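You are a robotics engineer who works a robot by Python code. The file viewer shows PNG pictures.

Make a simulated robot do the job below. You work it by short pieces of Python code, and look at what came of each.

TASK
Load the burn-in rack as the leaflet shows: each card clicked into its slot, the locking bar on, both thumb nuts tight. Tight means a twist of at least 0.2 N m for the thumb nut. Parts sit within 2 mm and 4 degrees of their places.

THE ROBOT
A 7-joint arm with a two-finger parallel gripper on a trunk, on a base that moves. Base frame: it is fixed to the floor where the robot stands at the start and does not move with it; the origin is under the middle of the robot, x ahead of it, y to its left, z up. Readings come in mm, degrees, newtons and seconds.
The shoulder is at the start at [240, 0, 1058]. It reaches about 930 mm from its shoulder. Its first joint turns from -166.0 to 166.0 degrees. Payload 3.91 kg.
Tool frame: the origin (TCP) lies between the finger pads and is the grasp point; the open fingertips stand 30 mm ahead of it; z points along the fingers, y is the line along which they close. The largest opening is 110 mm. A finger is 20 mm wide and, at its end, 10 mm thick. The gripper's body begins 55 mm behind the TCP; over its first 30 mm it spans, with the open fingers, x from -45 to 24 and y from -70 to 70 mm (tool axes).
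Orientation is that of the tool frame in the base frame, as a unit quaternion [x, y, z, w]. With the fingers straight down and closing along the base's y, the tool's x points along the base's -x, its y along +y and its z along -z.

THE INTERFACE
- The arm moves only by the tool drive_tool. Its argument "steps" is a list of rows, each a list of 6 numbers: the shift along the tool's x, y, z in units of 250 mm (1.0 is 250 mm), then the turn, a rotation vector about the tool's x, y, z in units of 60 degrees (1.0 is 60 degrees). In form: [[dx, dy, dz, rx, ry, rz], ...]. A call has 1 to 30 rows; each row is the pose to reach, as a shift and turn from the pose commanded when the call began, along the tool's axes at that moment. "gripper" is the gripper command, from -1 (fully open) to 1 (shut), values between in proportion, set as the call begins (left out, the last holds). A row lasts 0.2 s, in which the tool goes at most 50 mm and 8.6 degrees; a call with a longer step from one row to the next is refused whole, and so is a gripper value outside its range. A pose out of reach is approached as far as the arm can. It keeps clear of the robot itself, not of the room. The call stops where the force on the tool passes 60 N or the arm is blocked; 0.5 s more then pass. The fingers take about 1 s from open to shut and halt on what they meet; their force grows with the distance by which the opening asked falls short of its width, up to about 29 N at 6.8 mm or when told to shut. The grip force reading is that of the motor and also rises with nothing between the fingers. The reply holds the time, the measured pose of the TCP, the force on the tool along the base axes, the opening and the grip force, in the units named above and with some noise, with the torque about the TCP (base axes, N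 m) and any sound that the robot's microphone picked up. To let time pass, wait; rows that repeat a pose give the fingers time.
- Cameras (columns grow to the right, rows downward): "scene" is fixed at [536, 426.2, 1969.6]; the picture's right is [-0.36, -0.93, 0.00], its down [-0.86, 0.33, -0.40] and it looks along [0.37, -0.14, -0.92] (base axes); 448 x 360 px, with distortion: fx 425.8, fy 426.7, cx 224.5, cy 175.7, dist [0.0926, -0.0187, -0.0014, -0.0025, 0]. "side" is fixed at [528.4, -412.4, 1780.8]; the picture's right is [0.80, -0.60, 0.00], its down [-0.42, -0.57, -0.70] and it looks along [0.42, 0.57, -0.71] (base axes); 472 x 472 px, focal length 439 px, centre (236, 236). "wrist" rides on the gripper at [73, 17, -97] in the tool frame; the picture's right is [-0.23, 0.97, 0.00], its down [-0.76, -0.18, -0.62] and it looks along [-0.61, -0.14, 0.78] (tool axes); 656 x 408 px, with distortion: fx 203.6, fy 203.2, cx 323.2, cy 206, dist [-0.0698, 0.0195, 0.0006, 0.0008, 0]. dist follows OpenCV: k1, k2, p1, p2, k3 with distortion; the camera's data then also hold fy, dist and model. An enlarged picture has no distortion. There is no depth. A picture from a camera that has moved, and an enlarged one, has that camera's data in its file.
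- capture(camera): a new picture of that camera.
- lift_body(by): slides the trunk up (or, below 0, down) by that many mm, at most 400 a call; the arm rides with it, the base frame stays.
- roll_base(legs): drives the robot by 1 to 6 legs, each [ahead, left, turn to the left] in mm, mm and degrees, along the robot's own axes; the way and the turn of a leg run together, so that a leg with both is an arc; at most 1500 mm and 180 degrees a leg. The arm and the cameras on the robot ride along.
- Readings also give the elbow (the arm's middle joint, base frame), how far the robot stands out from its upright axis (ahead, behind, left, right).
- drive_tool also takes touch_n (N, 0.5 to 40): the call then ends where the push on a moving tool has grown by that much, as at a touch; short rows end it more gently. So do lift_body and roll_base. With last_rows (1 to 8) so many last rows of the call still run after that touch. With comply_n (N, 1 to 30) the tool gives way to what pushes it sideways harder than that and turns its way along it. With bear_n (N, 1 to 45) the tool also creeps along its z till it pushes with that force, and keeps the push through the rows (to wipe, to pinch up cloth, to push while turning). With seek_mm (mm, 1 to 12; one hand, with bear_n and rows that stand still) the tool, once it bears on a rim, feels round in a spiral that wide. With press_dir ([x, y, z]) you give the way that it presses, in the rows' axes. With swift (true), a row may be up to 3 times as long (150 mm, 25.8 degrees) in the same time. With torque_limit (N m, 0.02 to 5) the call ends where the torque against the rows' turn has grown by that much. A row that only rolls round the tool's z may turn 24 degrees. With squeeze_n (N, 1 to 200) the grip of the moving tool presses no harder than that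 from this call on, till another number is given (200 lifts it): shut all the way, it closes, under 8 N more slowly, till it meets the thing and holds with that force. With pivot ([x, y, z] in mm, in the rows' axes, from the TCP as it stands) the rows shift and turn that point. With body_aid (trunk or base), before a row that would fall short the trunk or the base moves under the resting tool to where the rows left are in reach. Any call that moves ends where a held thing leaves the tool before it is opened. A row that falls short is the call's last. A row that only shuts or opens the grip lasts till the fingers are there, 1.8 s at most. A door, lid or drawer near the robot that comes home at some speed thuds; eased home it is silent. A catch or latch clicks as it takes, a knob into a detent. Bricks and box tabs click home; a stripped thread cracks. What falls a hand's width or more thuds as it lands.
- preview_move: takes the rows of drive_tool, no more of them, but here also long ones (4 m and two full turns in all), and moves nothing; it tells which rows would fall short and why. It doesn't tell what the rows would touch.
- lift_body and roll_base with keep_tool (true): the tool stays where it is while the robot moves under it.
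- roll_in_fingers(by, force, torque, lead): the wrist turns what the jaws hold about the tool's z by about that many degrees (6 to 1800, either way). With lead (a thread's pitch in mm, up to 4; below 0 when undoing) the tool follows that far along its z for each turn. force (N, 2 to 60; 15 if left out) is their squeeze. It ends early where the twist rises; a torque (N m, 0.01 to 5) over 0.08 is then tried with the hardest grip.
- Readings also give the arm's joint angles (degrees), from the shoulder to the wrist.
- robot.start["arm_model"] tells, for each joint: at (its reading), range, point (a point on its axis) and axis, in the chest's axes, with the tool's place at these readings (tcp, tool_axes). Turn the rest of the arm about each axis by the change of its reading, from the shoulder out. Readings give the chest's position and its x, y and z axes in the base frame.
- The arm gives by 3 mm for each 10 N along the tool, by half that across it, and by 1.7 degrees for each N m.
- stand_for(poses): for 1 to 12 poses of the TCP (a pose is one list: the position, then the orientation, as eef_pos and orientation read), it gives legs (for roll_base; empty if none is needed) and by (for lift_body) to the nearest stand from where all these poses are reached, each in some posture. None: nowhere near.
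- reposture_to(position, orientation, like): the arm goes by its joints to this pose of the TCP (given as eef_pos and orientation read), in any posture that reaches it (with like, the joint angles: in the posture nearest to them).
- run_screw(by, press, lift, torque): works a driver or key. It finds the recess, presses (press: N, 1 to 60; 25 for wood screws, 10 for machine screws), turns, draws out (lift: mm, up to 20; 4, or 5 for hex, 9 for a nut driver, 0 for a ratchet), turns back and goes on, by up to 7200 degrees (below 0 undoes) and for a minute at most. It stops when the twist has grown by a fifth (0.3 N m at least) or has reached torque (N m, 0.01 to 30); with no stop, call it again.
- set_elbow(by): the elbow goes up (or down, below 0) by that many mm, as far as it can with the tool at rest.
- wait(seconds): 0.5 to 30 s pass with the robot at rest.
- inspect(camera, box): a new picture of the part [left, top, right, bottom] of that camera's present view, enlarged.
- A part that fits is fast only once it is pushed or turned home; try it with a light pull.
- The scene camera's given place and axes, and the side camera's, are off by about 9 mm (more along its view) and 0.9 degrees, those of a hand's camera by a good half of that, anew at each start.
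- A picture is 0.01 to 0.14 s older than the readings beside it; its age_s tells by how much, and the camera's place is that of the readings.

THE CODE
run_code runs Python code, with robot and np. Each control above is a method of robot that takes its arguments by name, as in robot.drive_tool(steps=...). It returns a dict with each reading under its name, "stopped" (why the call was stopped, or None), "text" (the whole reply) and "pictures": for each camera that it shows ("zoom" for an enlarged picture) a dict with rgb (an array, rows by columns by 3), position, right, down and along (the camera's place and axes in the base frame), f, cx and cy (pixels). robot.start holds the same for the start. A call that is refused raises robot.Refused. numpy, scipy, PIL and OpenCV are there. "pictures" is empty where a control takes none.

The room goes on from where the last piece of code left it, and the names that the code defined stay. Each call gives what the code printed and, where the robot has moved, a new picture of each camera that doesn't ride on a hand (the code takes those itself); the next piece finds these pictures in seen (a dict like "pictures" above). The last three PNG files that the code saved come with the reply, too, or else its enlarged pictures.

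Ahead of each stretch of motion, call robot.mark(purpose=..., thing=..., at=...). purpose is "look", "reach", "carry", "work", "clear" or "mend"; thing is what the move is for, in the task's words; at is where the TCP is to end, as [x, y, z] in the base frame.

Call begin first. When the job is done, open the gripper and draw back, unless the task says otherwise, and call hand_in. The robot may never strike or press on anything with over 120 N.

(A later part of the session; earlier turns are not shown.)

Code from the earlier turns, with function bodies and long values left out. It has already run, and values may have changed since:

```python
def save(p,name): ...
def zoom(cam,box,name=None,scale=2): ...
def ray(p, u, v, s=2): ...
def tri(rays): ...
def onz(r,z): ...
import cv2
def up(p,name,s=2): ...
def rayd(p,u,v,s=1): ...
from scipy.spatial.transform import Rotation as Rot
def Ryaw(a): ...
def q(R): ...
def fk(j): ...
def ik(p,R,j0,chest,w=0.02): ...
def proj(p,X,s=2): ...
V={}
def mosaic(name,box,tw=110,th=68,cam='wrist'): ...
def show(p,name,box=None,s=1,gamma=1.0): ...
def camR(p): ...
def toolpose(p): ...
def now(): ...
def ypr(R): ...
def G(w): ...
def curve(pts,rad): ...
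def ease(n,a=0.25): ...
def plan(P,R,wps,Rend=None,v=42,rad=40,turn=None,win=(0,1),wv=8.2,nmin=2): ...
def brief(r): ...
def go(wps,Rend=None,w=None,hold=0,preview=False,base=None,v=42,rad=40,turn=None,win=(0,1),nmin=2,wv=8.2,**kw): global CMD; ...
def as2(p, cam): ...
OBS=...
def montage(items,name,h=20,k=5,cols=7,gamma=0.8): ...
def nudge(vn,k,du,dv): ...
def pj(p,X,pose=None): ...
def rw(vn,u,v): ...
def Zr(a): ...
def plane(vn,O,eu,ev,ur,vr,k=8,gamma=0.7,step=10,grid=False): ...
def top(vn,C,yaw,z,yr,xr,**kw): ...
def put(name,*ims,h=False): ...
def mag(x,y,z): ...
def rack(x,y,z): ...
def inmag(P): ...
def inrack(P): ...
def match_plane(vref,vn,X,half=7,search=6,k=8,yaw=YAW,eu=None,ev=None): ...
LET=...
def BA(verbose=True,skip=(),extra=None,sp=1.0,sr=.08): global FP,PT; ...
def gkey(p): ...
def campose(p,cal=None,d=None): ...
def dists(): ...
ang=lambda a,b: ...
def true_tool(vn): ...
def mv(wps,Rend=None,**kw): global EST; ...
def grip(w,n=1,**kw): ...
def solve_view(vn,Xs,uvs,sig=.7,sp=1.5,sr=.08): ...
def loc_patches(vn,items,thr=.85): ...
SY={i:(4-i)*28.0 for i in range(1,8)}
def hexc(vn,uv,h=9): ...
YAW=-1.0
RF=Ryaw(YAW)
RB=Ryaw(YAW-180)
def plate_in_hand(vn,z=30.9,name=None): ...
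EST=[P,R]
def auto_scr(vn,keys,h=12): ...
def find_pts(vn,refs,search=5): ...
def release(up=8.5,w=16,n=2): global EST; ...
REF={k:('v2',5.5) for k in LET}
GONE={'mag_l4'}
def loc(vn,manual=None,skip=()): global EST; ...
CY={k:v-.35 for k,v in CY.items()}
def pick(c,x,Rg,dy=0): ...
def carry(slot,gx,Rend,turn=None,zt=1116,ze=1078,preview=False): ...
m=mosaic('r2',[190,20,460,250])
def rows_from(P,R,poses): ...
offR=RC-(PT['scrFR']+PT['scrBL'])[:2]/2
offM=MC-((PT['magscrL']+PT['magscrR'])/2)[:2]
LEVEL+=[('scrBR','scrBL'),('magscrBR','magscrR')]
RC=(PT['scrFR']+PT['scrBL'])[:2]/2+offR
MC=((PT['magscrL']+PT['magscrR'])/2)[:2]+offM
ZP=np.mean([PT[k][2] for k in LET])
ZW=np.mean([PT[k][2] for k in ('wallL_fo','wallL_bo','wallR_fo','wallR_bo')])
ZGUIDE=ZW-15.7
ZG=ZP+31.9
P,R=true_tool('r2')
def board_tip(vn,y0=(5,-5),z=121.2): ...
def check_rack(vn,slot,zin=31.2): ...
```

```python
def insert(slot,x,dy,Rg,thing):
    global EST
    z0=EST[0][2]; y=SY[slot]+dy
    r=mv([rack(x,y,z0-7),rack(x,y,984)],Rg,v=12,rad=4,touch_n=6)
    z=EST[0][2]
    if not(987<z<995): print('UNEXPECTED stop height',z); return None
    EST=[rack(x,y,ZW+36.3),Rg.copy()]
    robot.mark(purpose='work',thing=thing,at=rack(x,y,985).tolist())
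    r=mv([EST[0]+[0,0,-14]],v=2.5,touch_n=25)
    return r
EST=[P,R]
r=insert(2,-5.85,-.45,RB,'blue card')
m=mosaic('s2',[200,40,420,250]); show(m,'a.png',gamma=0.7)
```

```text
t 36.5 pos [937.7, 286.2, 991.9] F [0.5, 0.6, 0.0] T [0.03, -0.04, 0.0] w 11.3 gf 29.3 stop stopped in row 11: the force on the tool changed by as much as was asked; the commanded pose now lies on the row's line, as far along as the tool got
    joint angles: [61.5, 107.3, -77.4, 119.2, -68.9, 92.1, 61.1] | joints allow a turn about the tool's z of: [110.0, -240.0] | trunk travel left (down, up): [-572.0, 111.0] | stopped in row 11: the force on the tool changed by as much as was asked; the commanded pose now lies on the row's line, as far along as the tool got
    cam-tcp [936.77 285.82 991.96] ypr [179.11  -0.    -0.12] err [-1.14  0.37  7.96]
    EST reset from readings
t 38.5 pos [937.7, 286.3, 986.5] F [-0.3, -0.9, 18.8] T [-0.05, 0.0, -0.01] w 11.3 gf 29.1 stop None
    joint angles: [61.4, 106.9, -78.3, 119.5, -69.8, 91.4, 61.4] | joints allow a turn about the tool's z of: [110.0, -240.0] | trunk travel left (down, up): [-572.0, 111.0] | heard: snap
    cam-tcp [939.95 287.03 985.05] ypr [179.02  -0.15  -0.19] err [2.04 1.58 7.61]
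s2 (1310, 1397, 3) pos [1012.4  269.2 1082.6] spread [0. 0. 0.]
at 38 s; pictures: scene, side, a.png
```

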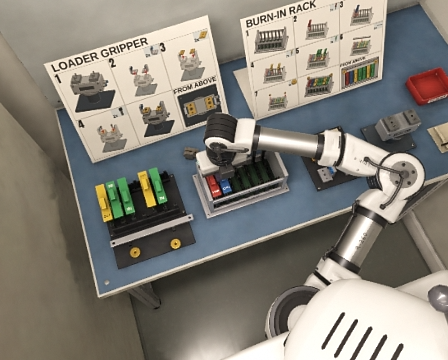

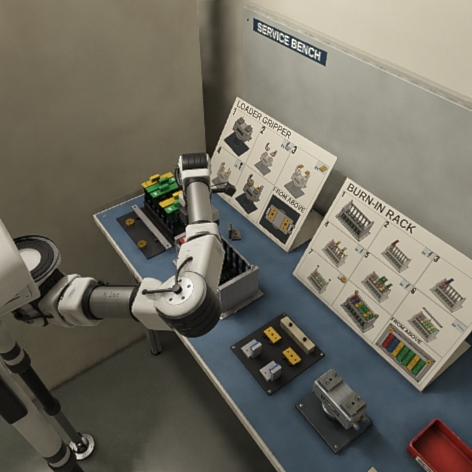

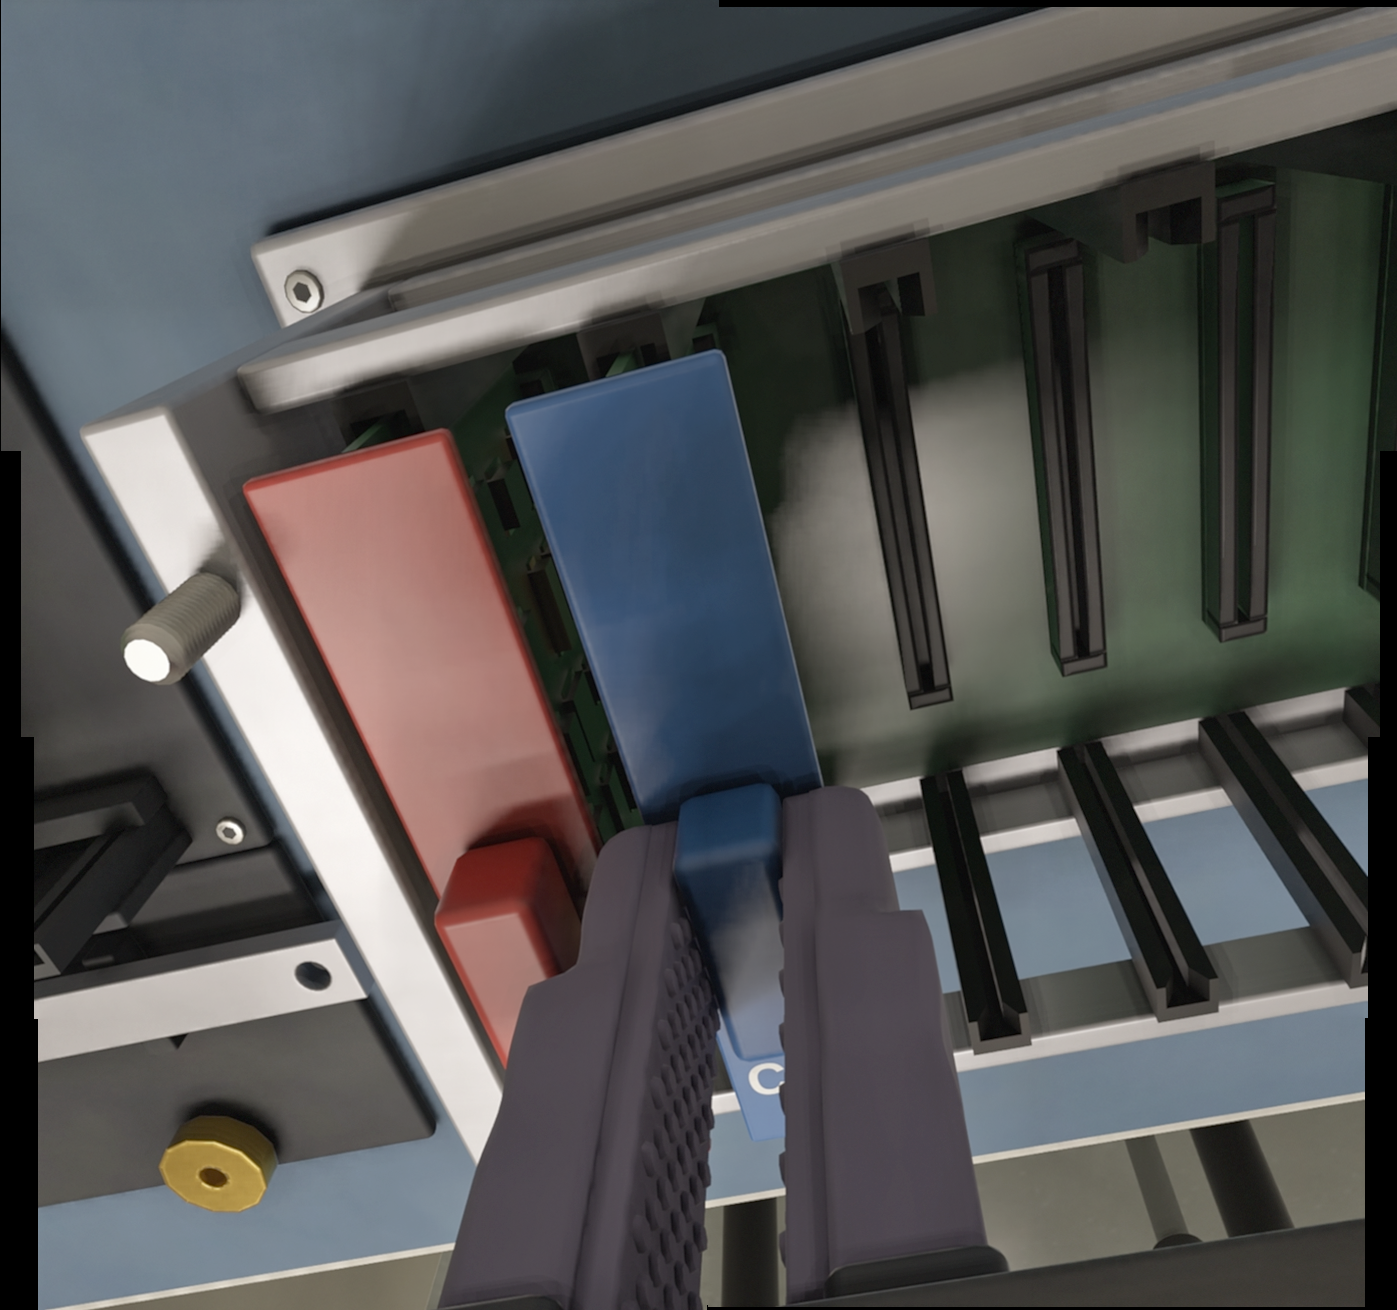

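```python
def leave_and_reach(prev,thing,c,x,Rg,dy=0):
    global EST
    robot.mark(purpose='clear',thing=prev,at=(EST[0]+[0,0,38]).tolist())
    r=release(7.5); EST[0][2]+=1.8
    assert r['gripper_width']>14.5
    robot.mark(purpose='reach',thing=thing,at=mag(x,CY[c],ZG).tolist())
    return mv([np.r_[EST[0][:2],1035],mag(x,CY[c]+dy,1033),mag(x,CY[c]+dy,1002)],Rg,v=36,rad=[24,20])
r=leave_and_reach('blue card','yellow card',5,6.2,RB)
m=mosaic('p3',[190,25,445,245]); show(m,'a.png',gamma=0.8)
REF.update(scrBR=('r2',3.5),nutR=('v1',6),nutL=('v1',6))
P,R=loc('p3')
put('b.png',top('p3',MC,YAW,ZP,(50,-80),(55,-55),k=8,step=5))
```

```text
t 39.2 pos [938.1, 286.2, 986.6] F [0.2, -1.0, 0.4] T [-0.02, 0.02, 0.0] w 15.8 gf 0.0 stop None
    joint angles: [61.4, 106.9, -78.2, 119.4, -69.3, 91.6, 61.2] | joints allow a turn about the tool's z of: [110.0, -240.0] | trunk travel left (down, up): [-572.0, 111.0]
t 41.6 pos [982.1, 475.5, 1000.4] F [0.0, 0.6, 0.0] T [-0.02, -0.05, 0.0] w 15.8 gf 0.0 stop None
    joint angles: [28.9, 109.4, -83.8, 100.7, -69.5, 92.2, 74.5] | joints allow a turn about the tool's z of: [100.0, -250.0] | trunk travel left (down, up): [-572.0, 111.0]
    cam-tcp [ 981.19  477.4  1001.44] ypr [178.99   0.25   0.07] err [-1.49  0.47 -0.56]
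p3 (1381, 1630, 3) pos [1054.3  459.1 1098.4] spread [0. 0. 0.]
mag_l1 1.0; mag_l2 0.99; mag_l3 0.27; mag_l5 0.81; mag_l6 0.9; magscrR 0.73; magscrL 0.38; holeR 0.99; holeL 0.56; scrBL 0.49; scrFL 0.57; magscrBR 0.87; nutR 0.32; nutL 0.48; 
used ['mag_l1', 'mag_l2', 'mag_l5', 'mag_l6', 'magscrR', 'holeR', 'magscrBR']
p3 delta [ 0.72 -0.25  0.01  0.01 -0.18  0.03] res px [0.52 0.29 0.31 0.56 0.35 0.74 0.38]
true-EST [-0.48  0.19 -0.77] mag [   5.72  -27.26 1001.23] rack [  35.08  247.97 1001.23] ypr [179.03   0.07   0.08]
at 42 s; pictures: scene, side, a.png, b.png
```

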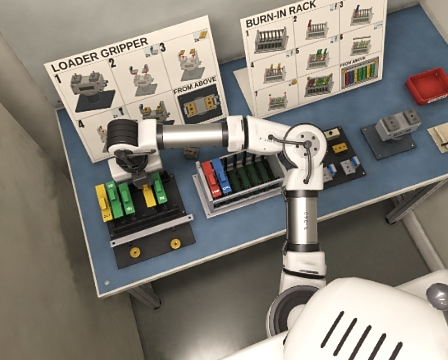

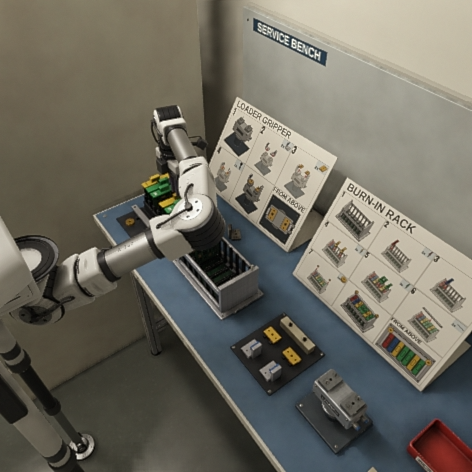

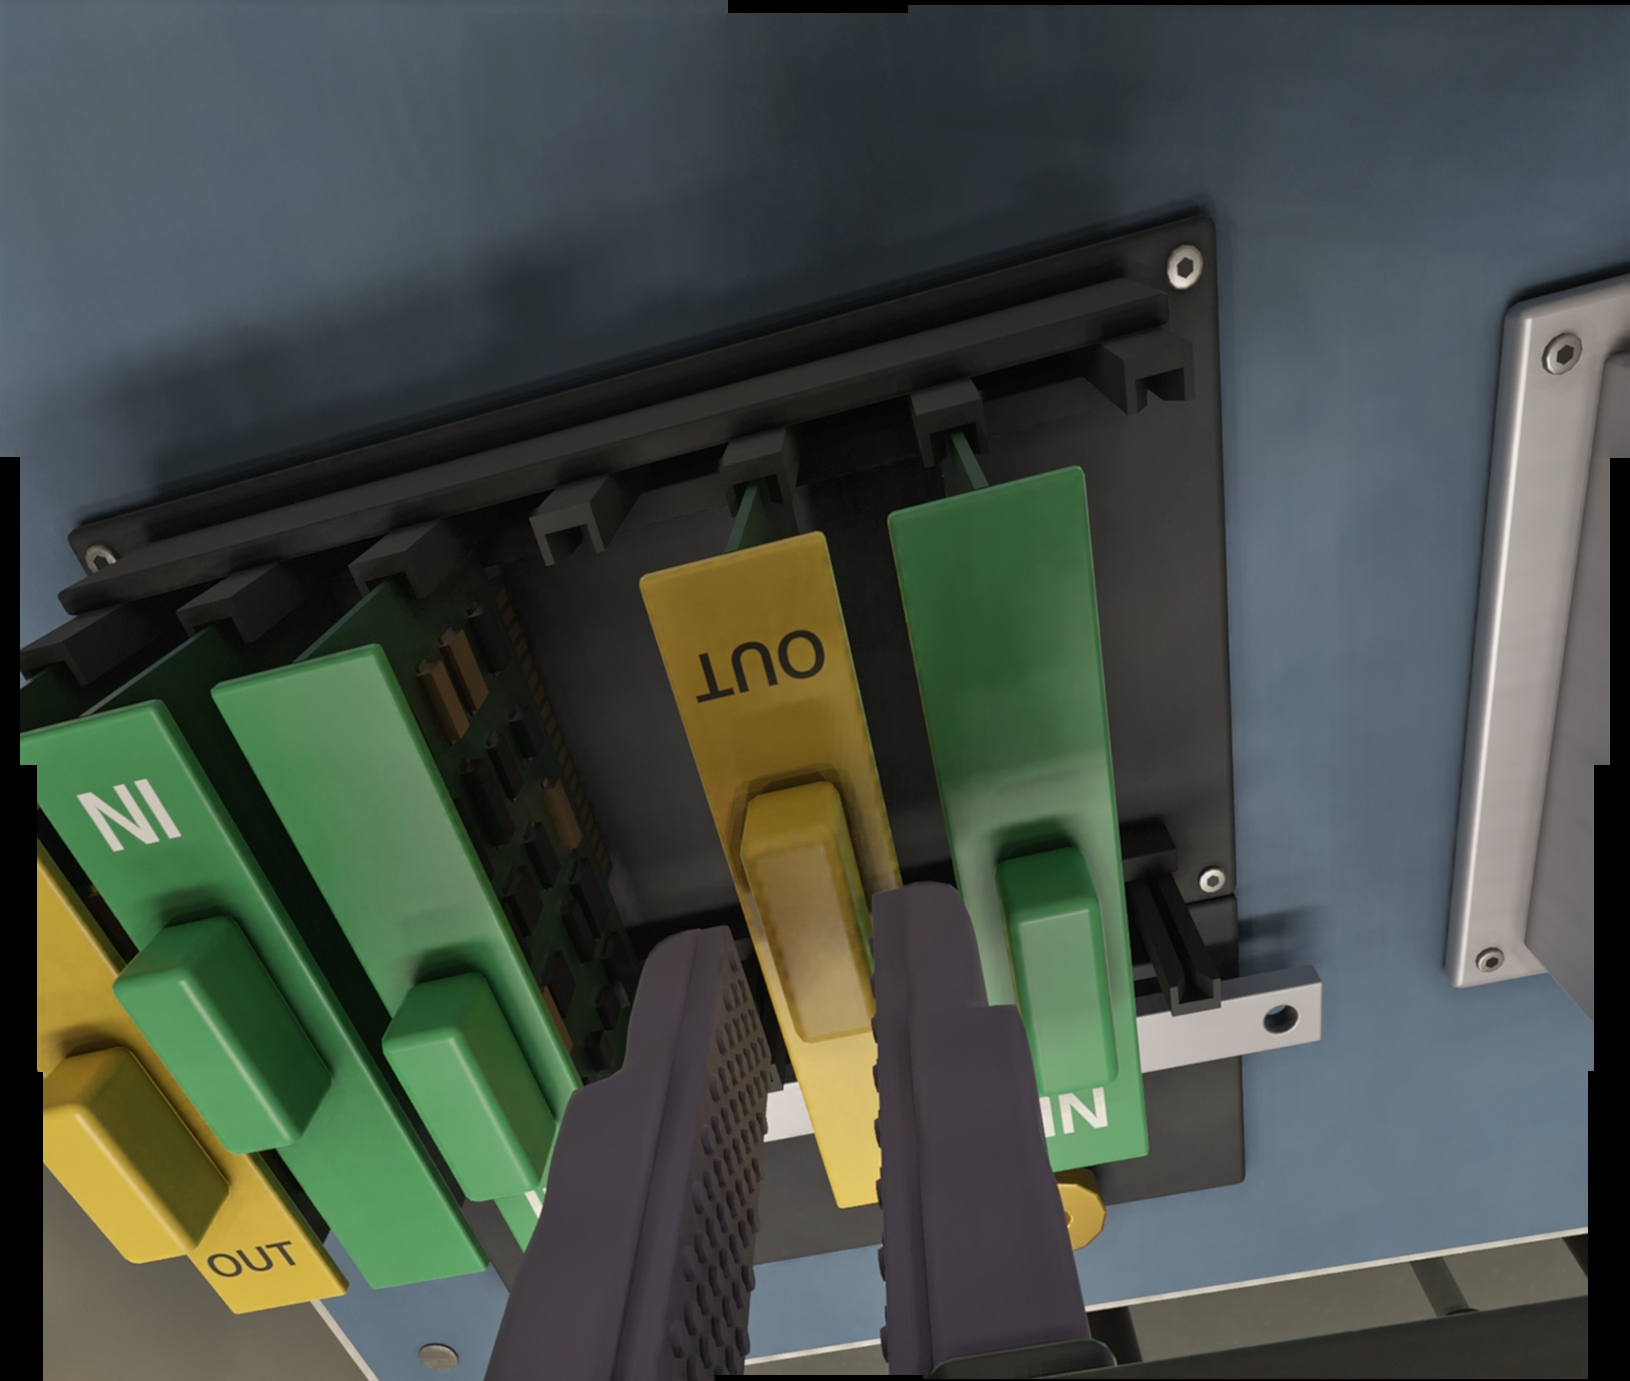

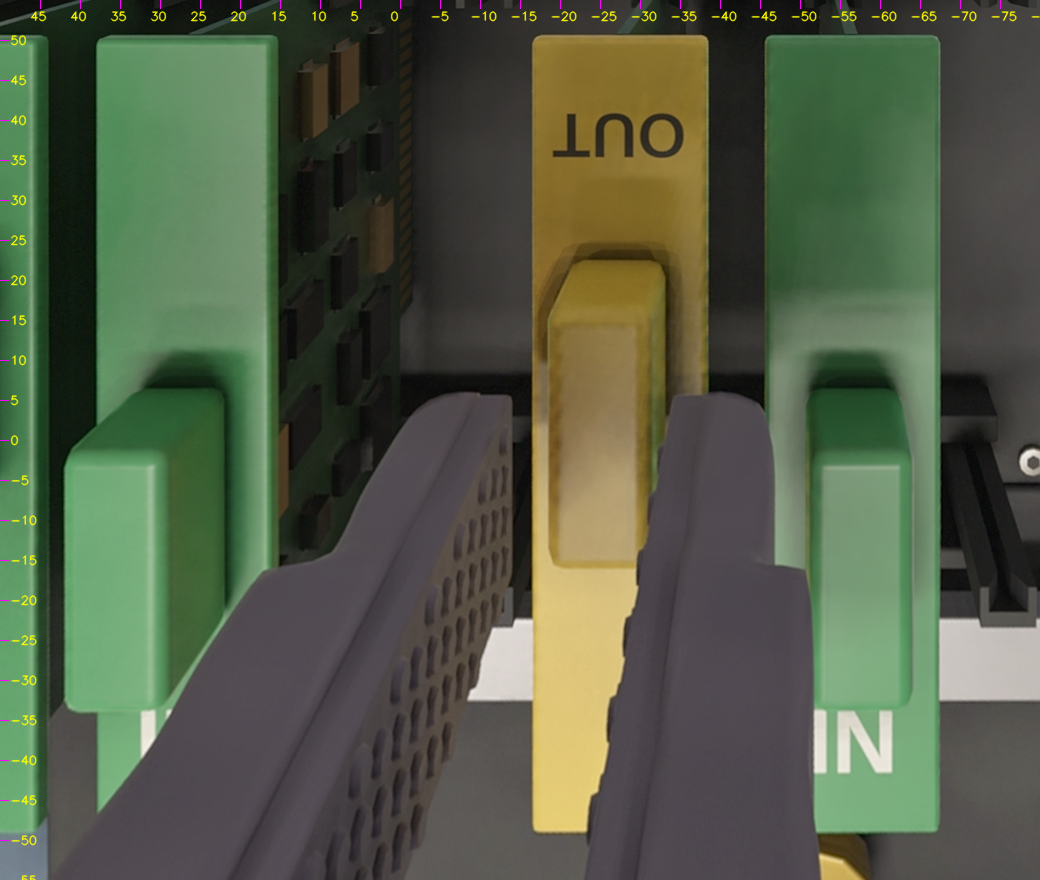

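```python
pick(5,6.5,RB,0)
robot.mark(purpose='carry',thing='yellow card',at=rack(-6,SY[3],985).tolist())
r=carry(3,-6,RF,180); GONE.add('mag_l5')
m=mosaic('r3',[170,20,470,250]); show(m,'a.png',gamma=0.7)
```

```text
t 42.9 pos [983.0, 478.0, 982.6] F [0.5, 0.9, -0.4] T [0.01, 0.0, 0.02] w 15.8 gf 0.1 stop None
    joint angles: [28.9, 108.2, -85.3, 101.8, -70.9, 90.7, 74.9] | joints allow a turn about the tool's z of: [100.0, -250.0] | trunk travel left (down, up): [-572.0, 111.0]
    cam-tcp [982.54 477.73 984.02] ypr [179.02   0.39   0.05] err [-0.44  0.81  0.59]
t 43.6 pos [982.7, 478.1, 982.5] F [-0.4, 0.3, 0.4] T [-0.02, -0.01, -0.03] w 10.7 gf 29.1 stop None
    mean force: [-0.12, -0.08, 0.02] | joint angles: [29.0, 108.4, -85.4, 102.1, -71.3, 90.6, 75.1] | joints allow a turn about the tool's z of: [100.0, -250.0] | trunk travel left (down, up): [-572.0, 111.0]
t 49.7 pos [940.1, 257.7, 1077.4] F [-0.1, 0.2, -0.3] T [-0.03, 0.0, 0.01] w 10.7 gf 28.9 stop None
    joint angles: [62.7, 107.2, -66.0, 112.0, -64.4, 104.4, -122.2] | joints allow a turn about the tool's z of: [80.0, -50.0] | trunk travel left (down, up): [-572.0, 111.0]
    cam-tcp [ 938.09  258.09 1077.6 ] ypr [-1.1  -0.08 -0.01] err [ 0.81  0.18 -0.4 ]
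r3 (1451, 1914, 3) pos [ 865.3  276.4 1174.8] spread [0. 0. 0.]
at 50 s; pictures: scene, side, a.png
```

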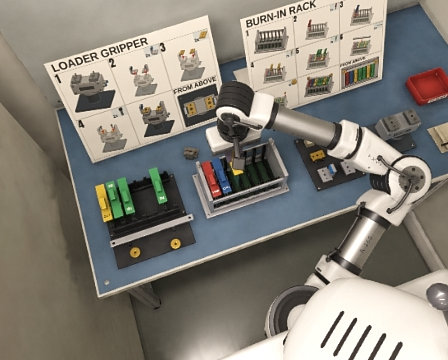

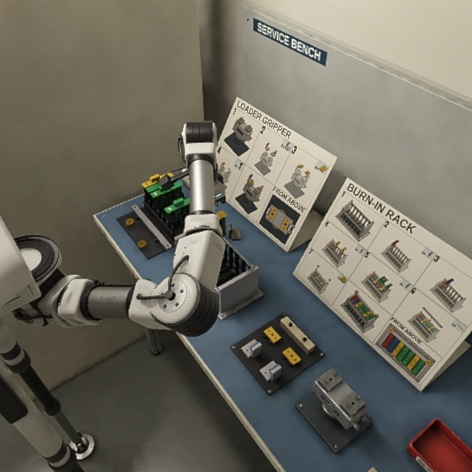

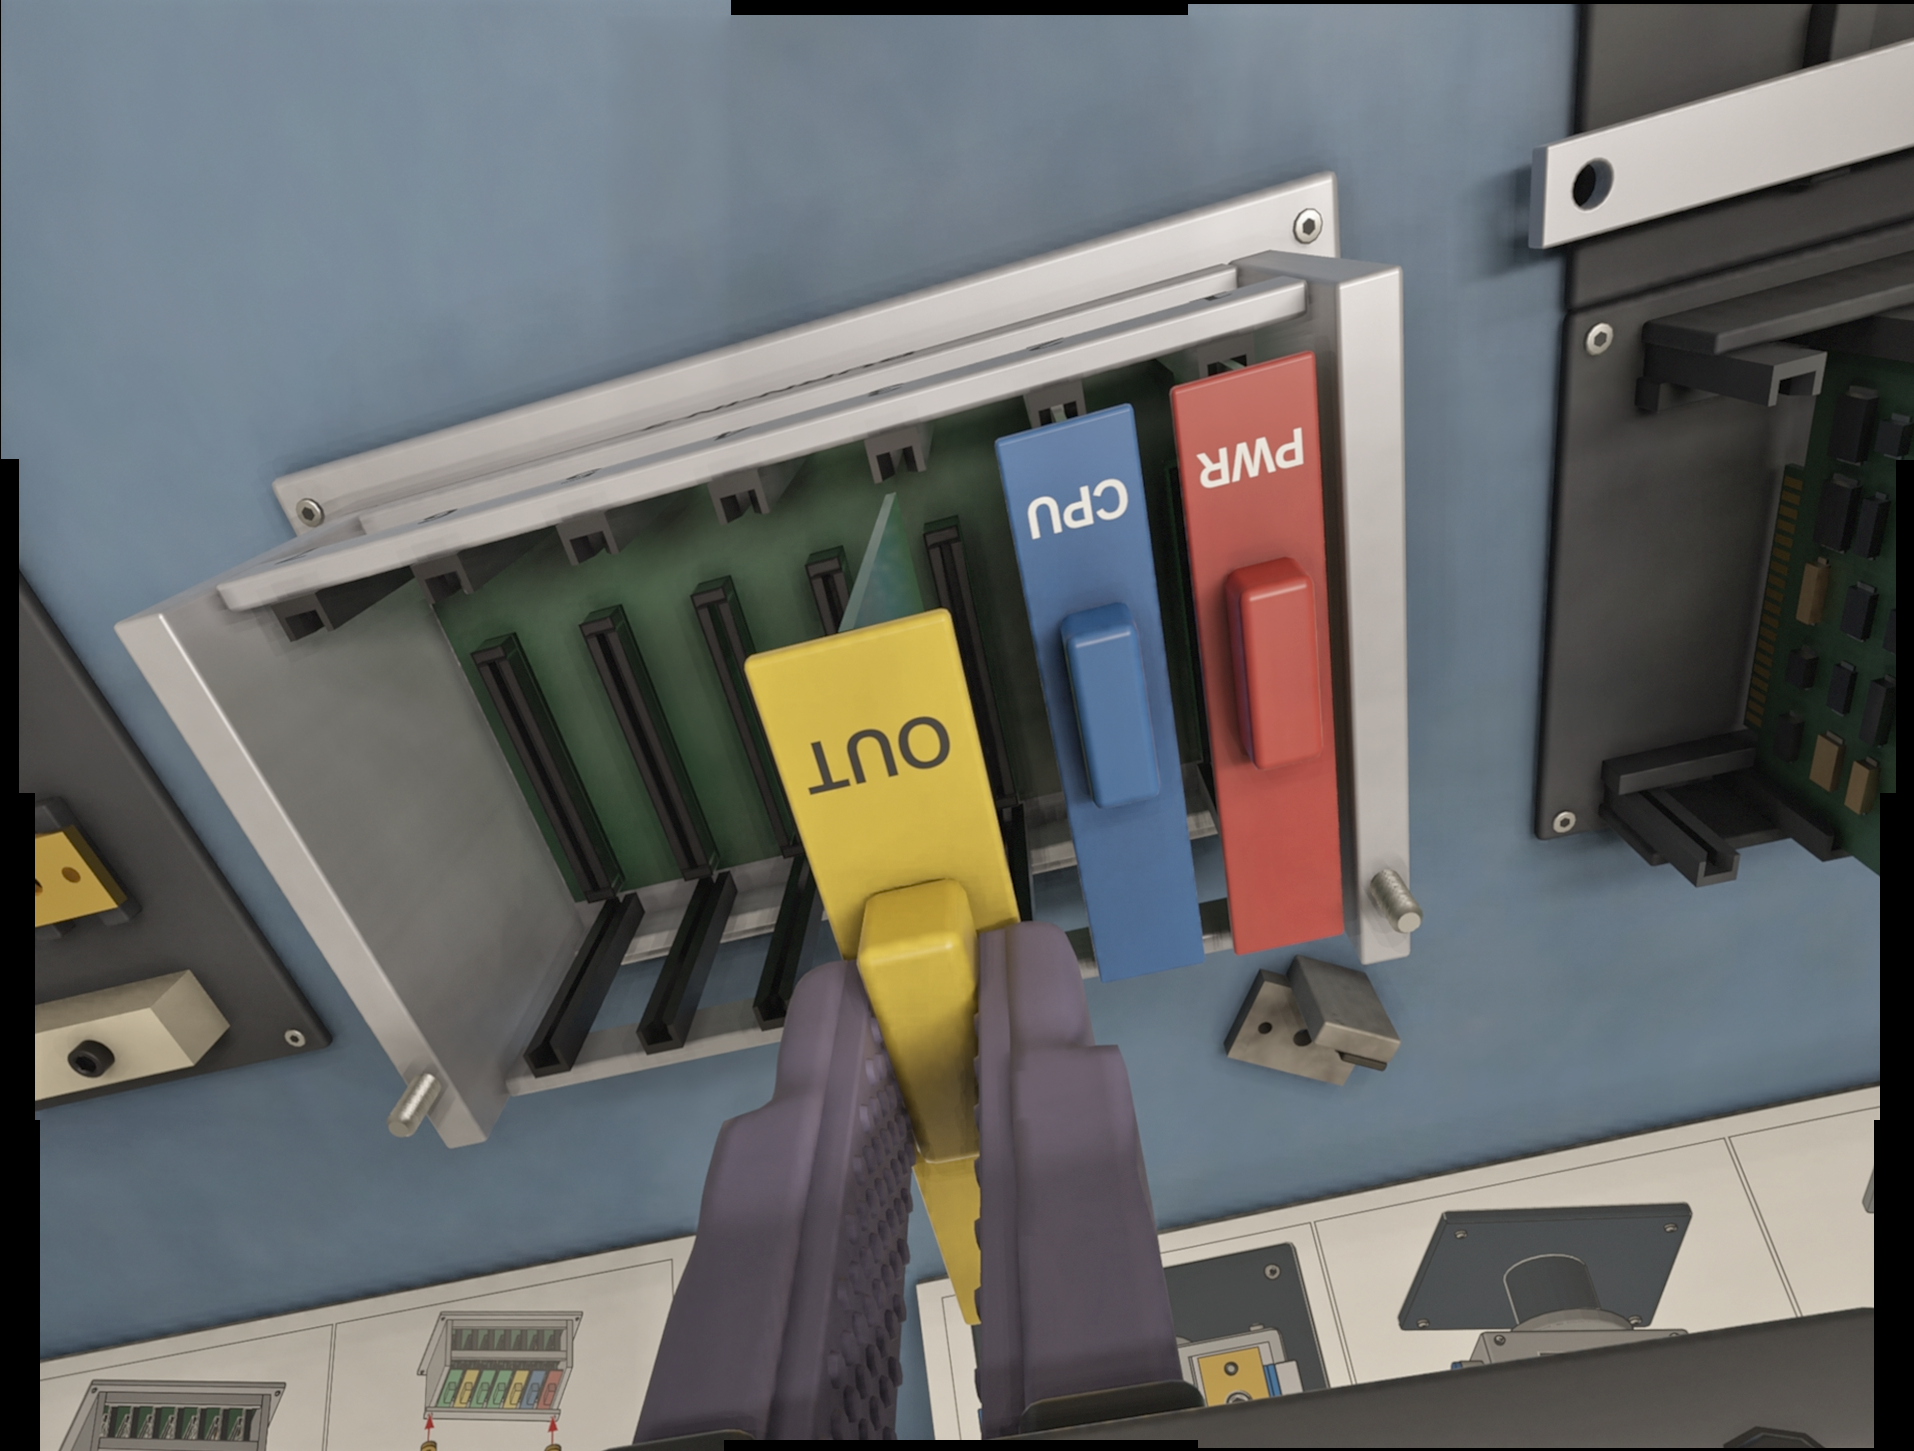

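```python
P,R=loc('r3',manual=dict(studL=(1408,920),studR=(401,1128),wallL_fo=(1402,267),wallL_bo=(1409,956),wallR_fo=(114,627),wallR_bo=(448,1148),scrFR=hexc('r3',(309,512),11),scrFL=hexc('r3',(1308,226),12)),skip=list(LET)+['scrBL','scrBR'])
check_rack('r3',3,30.9)
montage([('r3',k,uv) for k,uv in V['r3']['obs'].items()],'c.png',h=25,k=4,cols=6)
```

```text
magscrR 0.99; holeR 0.99; magscrBR 0.98; 
used ['magscrR', 'holeR', 'magscrBR', 'studL', 'studR', 'wallL_fo', 'wallL_bo', 'wallR_fo', 'wallR_bo', 'scrFR', 'scrFL']
r3 delta [ 1.07 -0.83 -0.71  0.01  0.02 -0.1 ] res px [0.11 1.14 0.41 2.4  3.12 1.3  2.16 0.29 1.83 0.24 0.06]
true-EST [ 1.83 -0.72 -1.14] mag [ -33.53 -247.95 1076.86] rack [  -4.17   27.28 1076.86] ypr [-1.21 -0.06  0.01]
at 50 s; pictures: b.png, c.png
```

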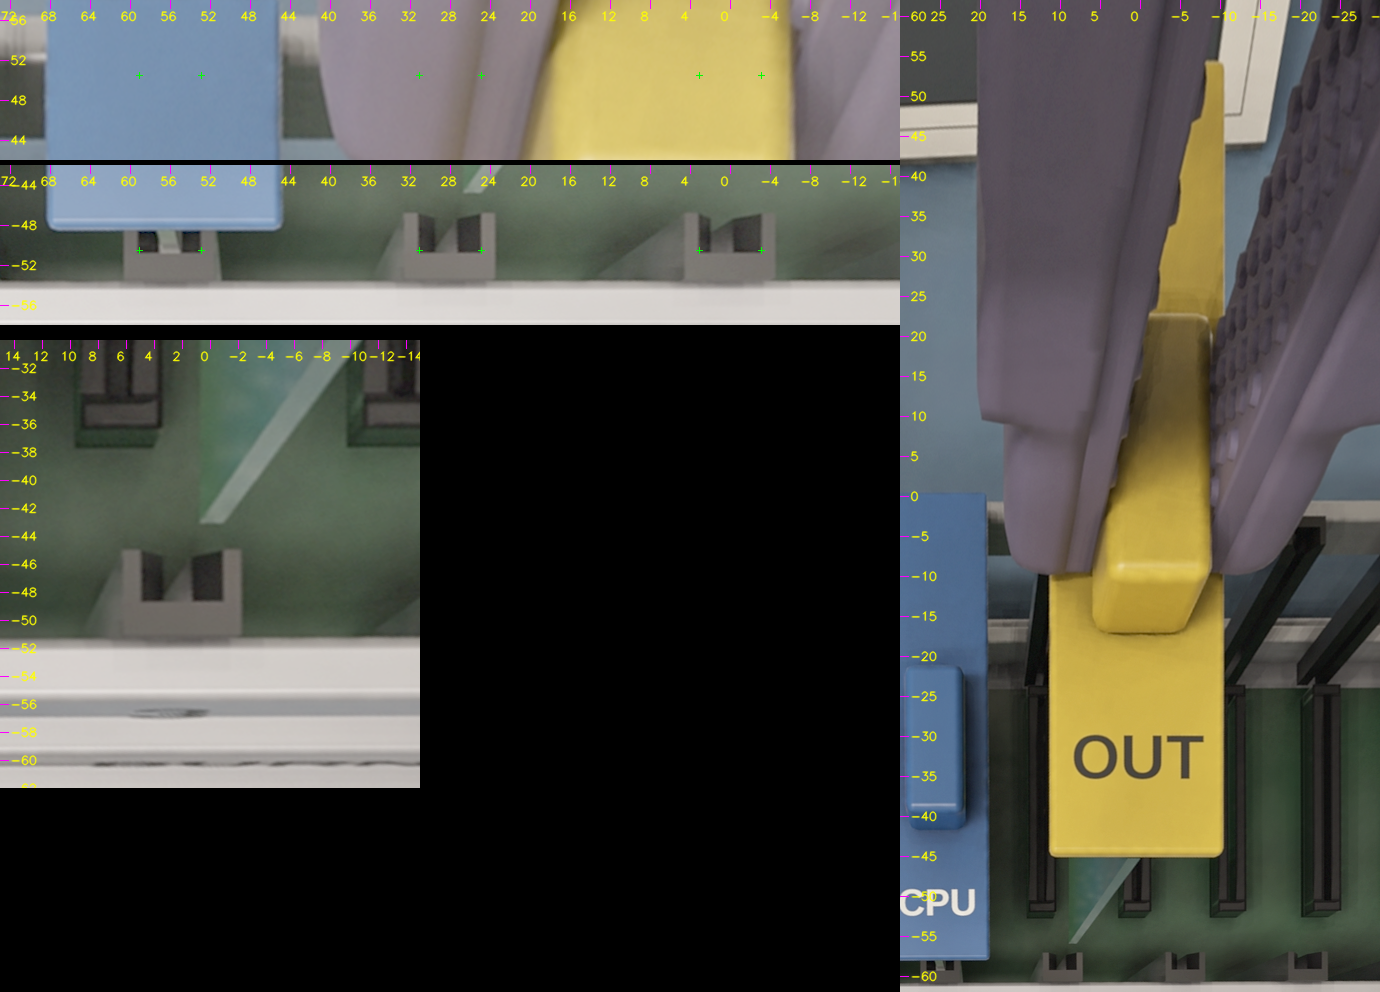

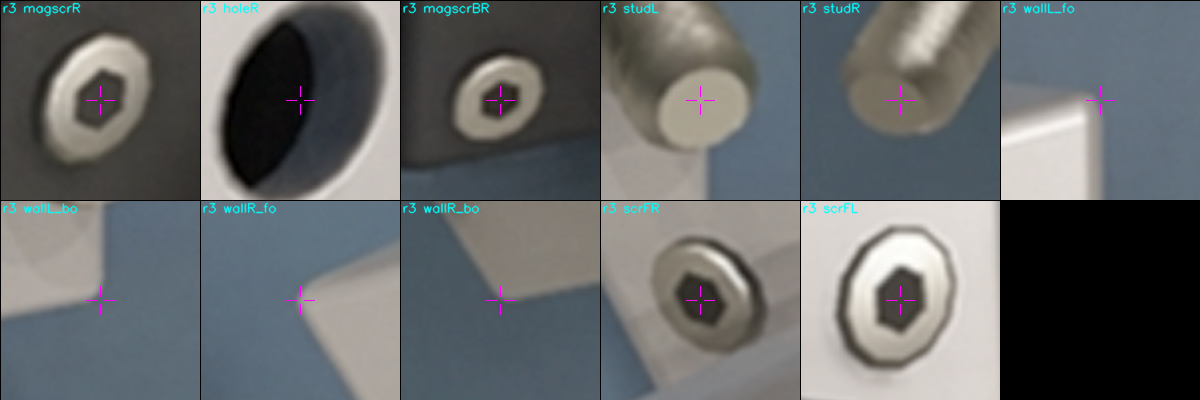

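```python
def Ry_(a): return Rot.from_euler('y',a,degrees=True).as_matrix()
r=insert(3,-4.8,0,Ry_(.65)@RF,'yellow card')
m=mosaic('s3',[230,60,450,250]); show(m,'a.png',gamma=0.8,s=.7)
```

```text
t 51.6 pos [938.4, 258.8, 1053.4] F [-1.5, 0.1, 0.8] T [-0.01, 0.11, 0.04] w 10.7 gf 29.7 stop stopped in row 5: the force on the tool changed by as much as was asked; the commanded pose now lies on the row's line, as far along as the tool got
    joint angles: [63.0, 106.1, -68.3, 114.2, -65.9, 102.3, -121.6] | joints allow a turn about the tool's z of: [90.0, -50.0] | trunk travel left (down, up): [-571.0, 111.0] | stopped in row 5: the force on the tool changed by as much as was asked; the commanded pose now lies on the row's line, as far along as the tool got
    cam-tcp [ 937.84  259.69 1054.96] ypr [-1.21 -0.01 -0.16] err [-0.64  1.8  70.96]
    EST reset from readings
UNEXPECTED stop height 1054.181249900174
s3 (1179, 1381, 3) pos [ 865.2  278.4 1152.2] spread [0. 0. 0.]
at 52 s; pictures: scene, side, a.png
```

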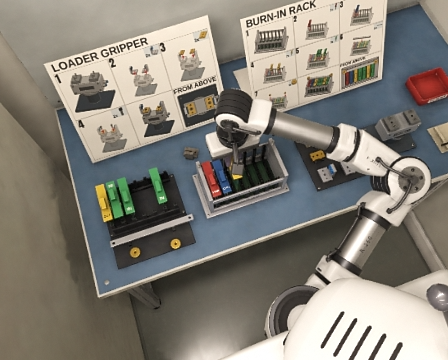

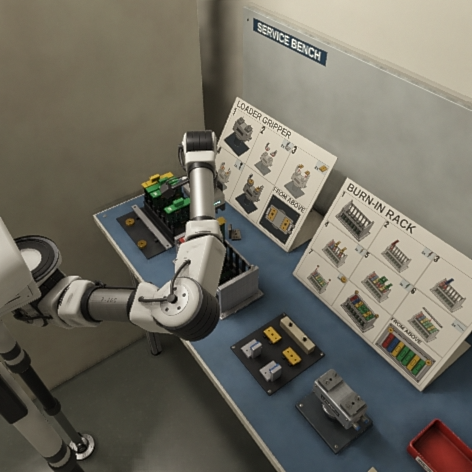

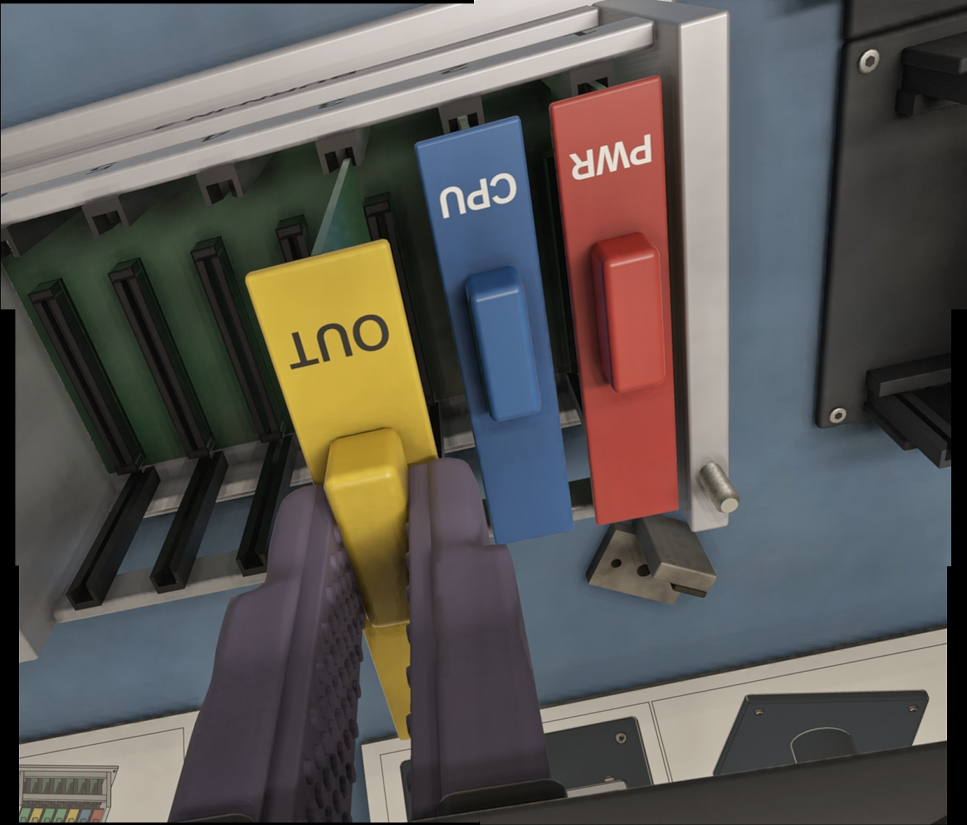

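```python
s=1/.7
P,R=loc('s3',manual=dict(studL=(728*s,505*s),wallL_fo=(728*s,11*s),wallL_bo=(729*s,524*s)),skip=list(LET)+['scrBL','scrBR','scrFL','scrFR'])
check_rack('s3',3,30.9)
```

```text
magscrR 0.99; magscrBR 0.98; 
used ['magscrR', 'magscrBR', 'studL', 'wallL_fo', 'wallL_bo']
s3 delta [ 0.83 -0.43 -0.26  0.02  0.02 -0.01] res px [0.25 0.12 1.22 0.78 2.73]
true-EST [0.5  0.04 0.49] mag [ -34.04 -245.84 1054.67] rack [  -4.68   29.39 1054.67] ypr [-1.22  0.01 -0.14]
at 52 s; pictures: b.png
```

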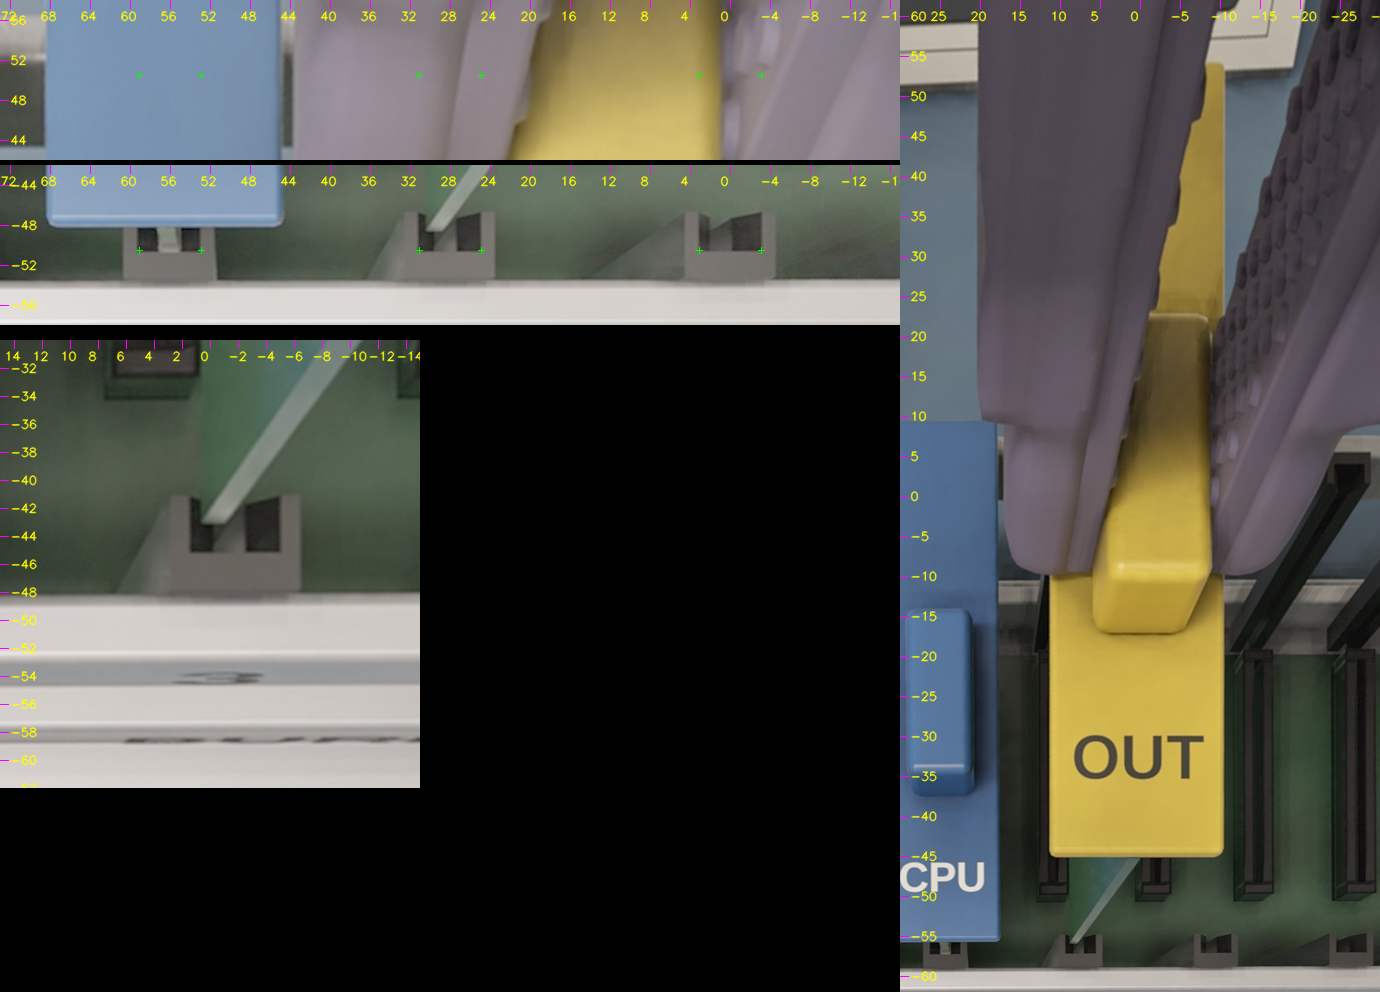

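```python
def insert(slot,x,dy,Rg,thing,first=-4):
    global EST
    z0=EST[0][2]; y=SY[slot]+dy
    A=rack(x,y,z0+first); B=rack(x,y,984)
    poses=[(A,Rg)]+plan(A,Rg,[B],Rg,v=12)
    r=robot.drive_tool(steps=rows_from(EST[0],EST[1],poses),touch_n=6); brief(r)
    Pn,Rn=now(); z=(Pn[2]+r['eef_pos'][2])/2; print('    rack',inrack((Pn+r['eef_pos'])/2),ypr(Rn))
    EST=[rack(x,y,z),Rg.copy()]
    if not(987<z<995): print('UNEXPECTED stop height',z); return None
    EST=[rack(x,y,ZW+36.3),Rg.copy()]
    robot.mark(purpose='work',thing=thing,at=rack(x,y,985).tolist())
    return mv([EST[0]+[0,0,-14]],v=2.5,touch_n=25)
EST=[EST[0]+[.2,0,0],Ry_(-.15)@EST[1]]
robot.mark(purpose='mend',thing='yellow card',at=rack(-5,SY[3],991).tolist())
r=insert(3,-5.1,0.2,Ry_(.4)@RF,'yellow card',first=2)
m=mosaic('s3b',[230,60,450,250]); show(m,'a.png',gamma=0.8,s=.7)
```

```text
t 55.4 pos [937.9, 258.8, 992.6] F [2.0, 0.6, -2.5] T [0.03, -0.13, 0.0] w 10.7 gf 29.0 stop stopped in row 10: the force on the tool changed by as much as was asked; the commanded pose now lies on the row's line, as far along as the tool got
    joint angles: [63.8, 101.4, -74.1, 118.9, -71.9, 98.2, -120.9] | joints allow a turn about the tool's z of: [140.0, -50.0] | trunk travel left (down, up): [-572.0, 111.0] | stopped in row 10: the force on the tool changed by as much as was asked; the commanded pose now lies on the row's line, as far along as the tool got
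    rack [ -5.84  28.88 993.03] [-0.8   0.45 -0.06]
t 57.2 pos [936.3, 258.1, 986.6] F [4.1, -0.2, 15.6] T [0.04, -0.37, -0.02] w 10.7 gf 29.0 stop None
    joint angles: [64.1, 100.9, -74.7, 119.6, -72.8, 97.6, -120.6] | joints allow a turn about the tool's z of: [300.0, -50.0] | trunk travel left (down, up): [-572.0, 111.0] | heard: snap
    cam-tcp [937.25 257.53 986.85] ypr [-0.95  0.03  0.02] err [-0.93 -0.56  9.41]
s3b (1179, 1381, 3) pos [ 864.6  275.6 1084.2] spread [0. 0. 0.]
at 57 s; pictures: scene, side, a.png
```

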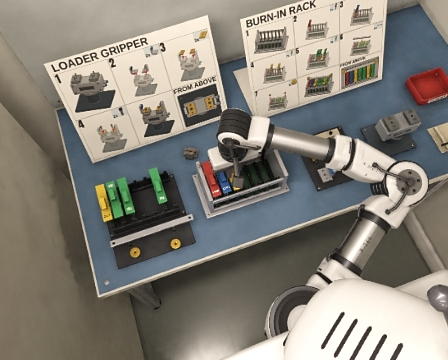

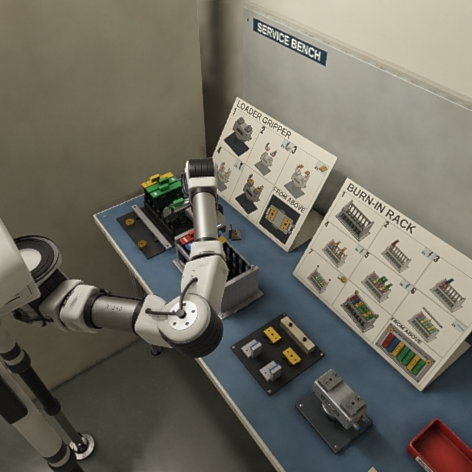

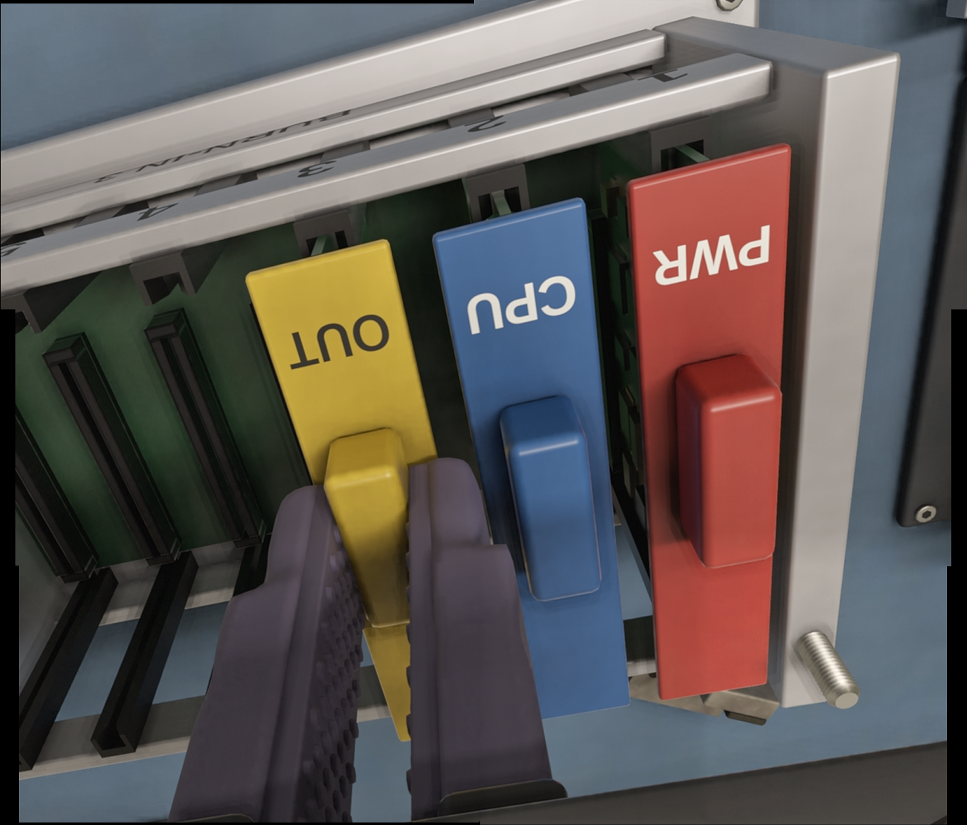

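```python
r=leave_and_reach('yellow card','yellow card',1,-5.8,RF,dy=.2)
m=mosaic('p4',[190,25,445,245]); show(m,'a.png',gamma=0.8,s=.7)
P,R=loc('p4',skip=['scrBL','scrFL','scrFR','scrBR'])
put('b.png',top('p4',MC,YAW,ZP,(110,0),(55,-55),k=8,step=5))
```

```text
t 58.1 pos [937.5, 256.9, 987.6] F [0.0, 0.2, 0.8] T [0.02, 0.0, -0.02] w 15.8 gf 0.1 stop None
    joint angles: [63.9, 101.0, -74.6, 119.2, -72.2, 98.0, -120.8] | joints allow a turn about the tool's z of: [300.0, -50.0] | trunk travel left (down, up): [-572.0, 111.0]
t 61.5 pos [970.6, 587.0, 1003.8] F [-0.6, 0.1, 0.2] T [0.01, 0.0, 0.02] w 15.8 gf 0.1 stop None
    joint angles: [11.9, 108.6, -86.2, 90.4, -70.6, 93.5, -99.0] | joints allow a turn about the tool's z of: [270.0, -70.0] | trunk travel left (down, up): [-572.0, 111.0]
    cam-tcp [ 969.9   586.28 1003.25] ypr [-0.96  0.71  0.17] err [-2.7  -1.24  1.25]
p4 (1381, 1630, 3) pos [ 898.4  604.1 1101.5] spread [0. 0. 0.]
mag_l1 1.0; mag_l2 0.32; mag_l3 0.99; magscrL 0.96; holeL 0.96; magscrBR 0.28; 
used ['mag_l1', 'mag_l3', 'magscrL', 'holeL']
p4 delta [ 0.09  0.63  0.32 -0.01 -0.03  0.  ] res px [0.19 0.12 0.22 1.14]
true-EST [-2.55 -0.68  1.61] mag [  -8.35   82.27 1003.61] rack [  21.01  357.5  1003.61] ypr [-0.95  0.68  0.16]
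at 62 s; pictures: scene, side, a.png, b.png
```

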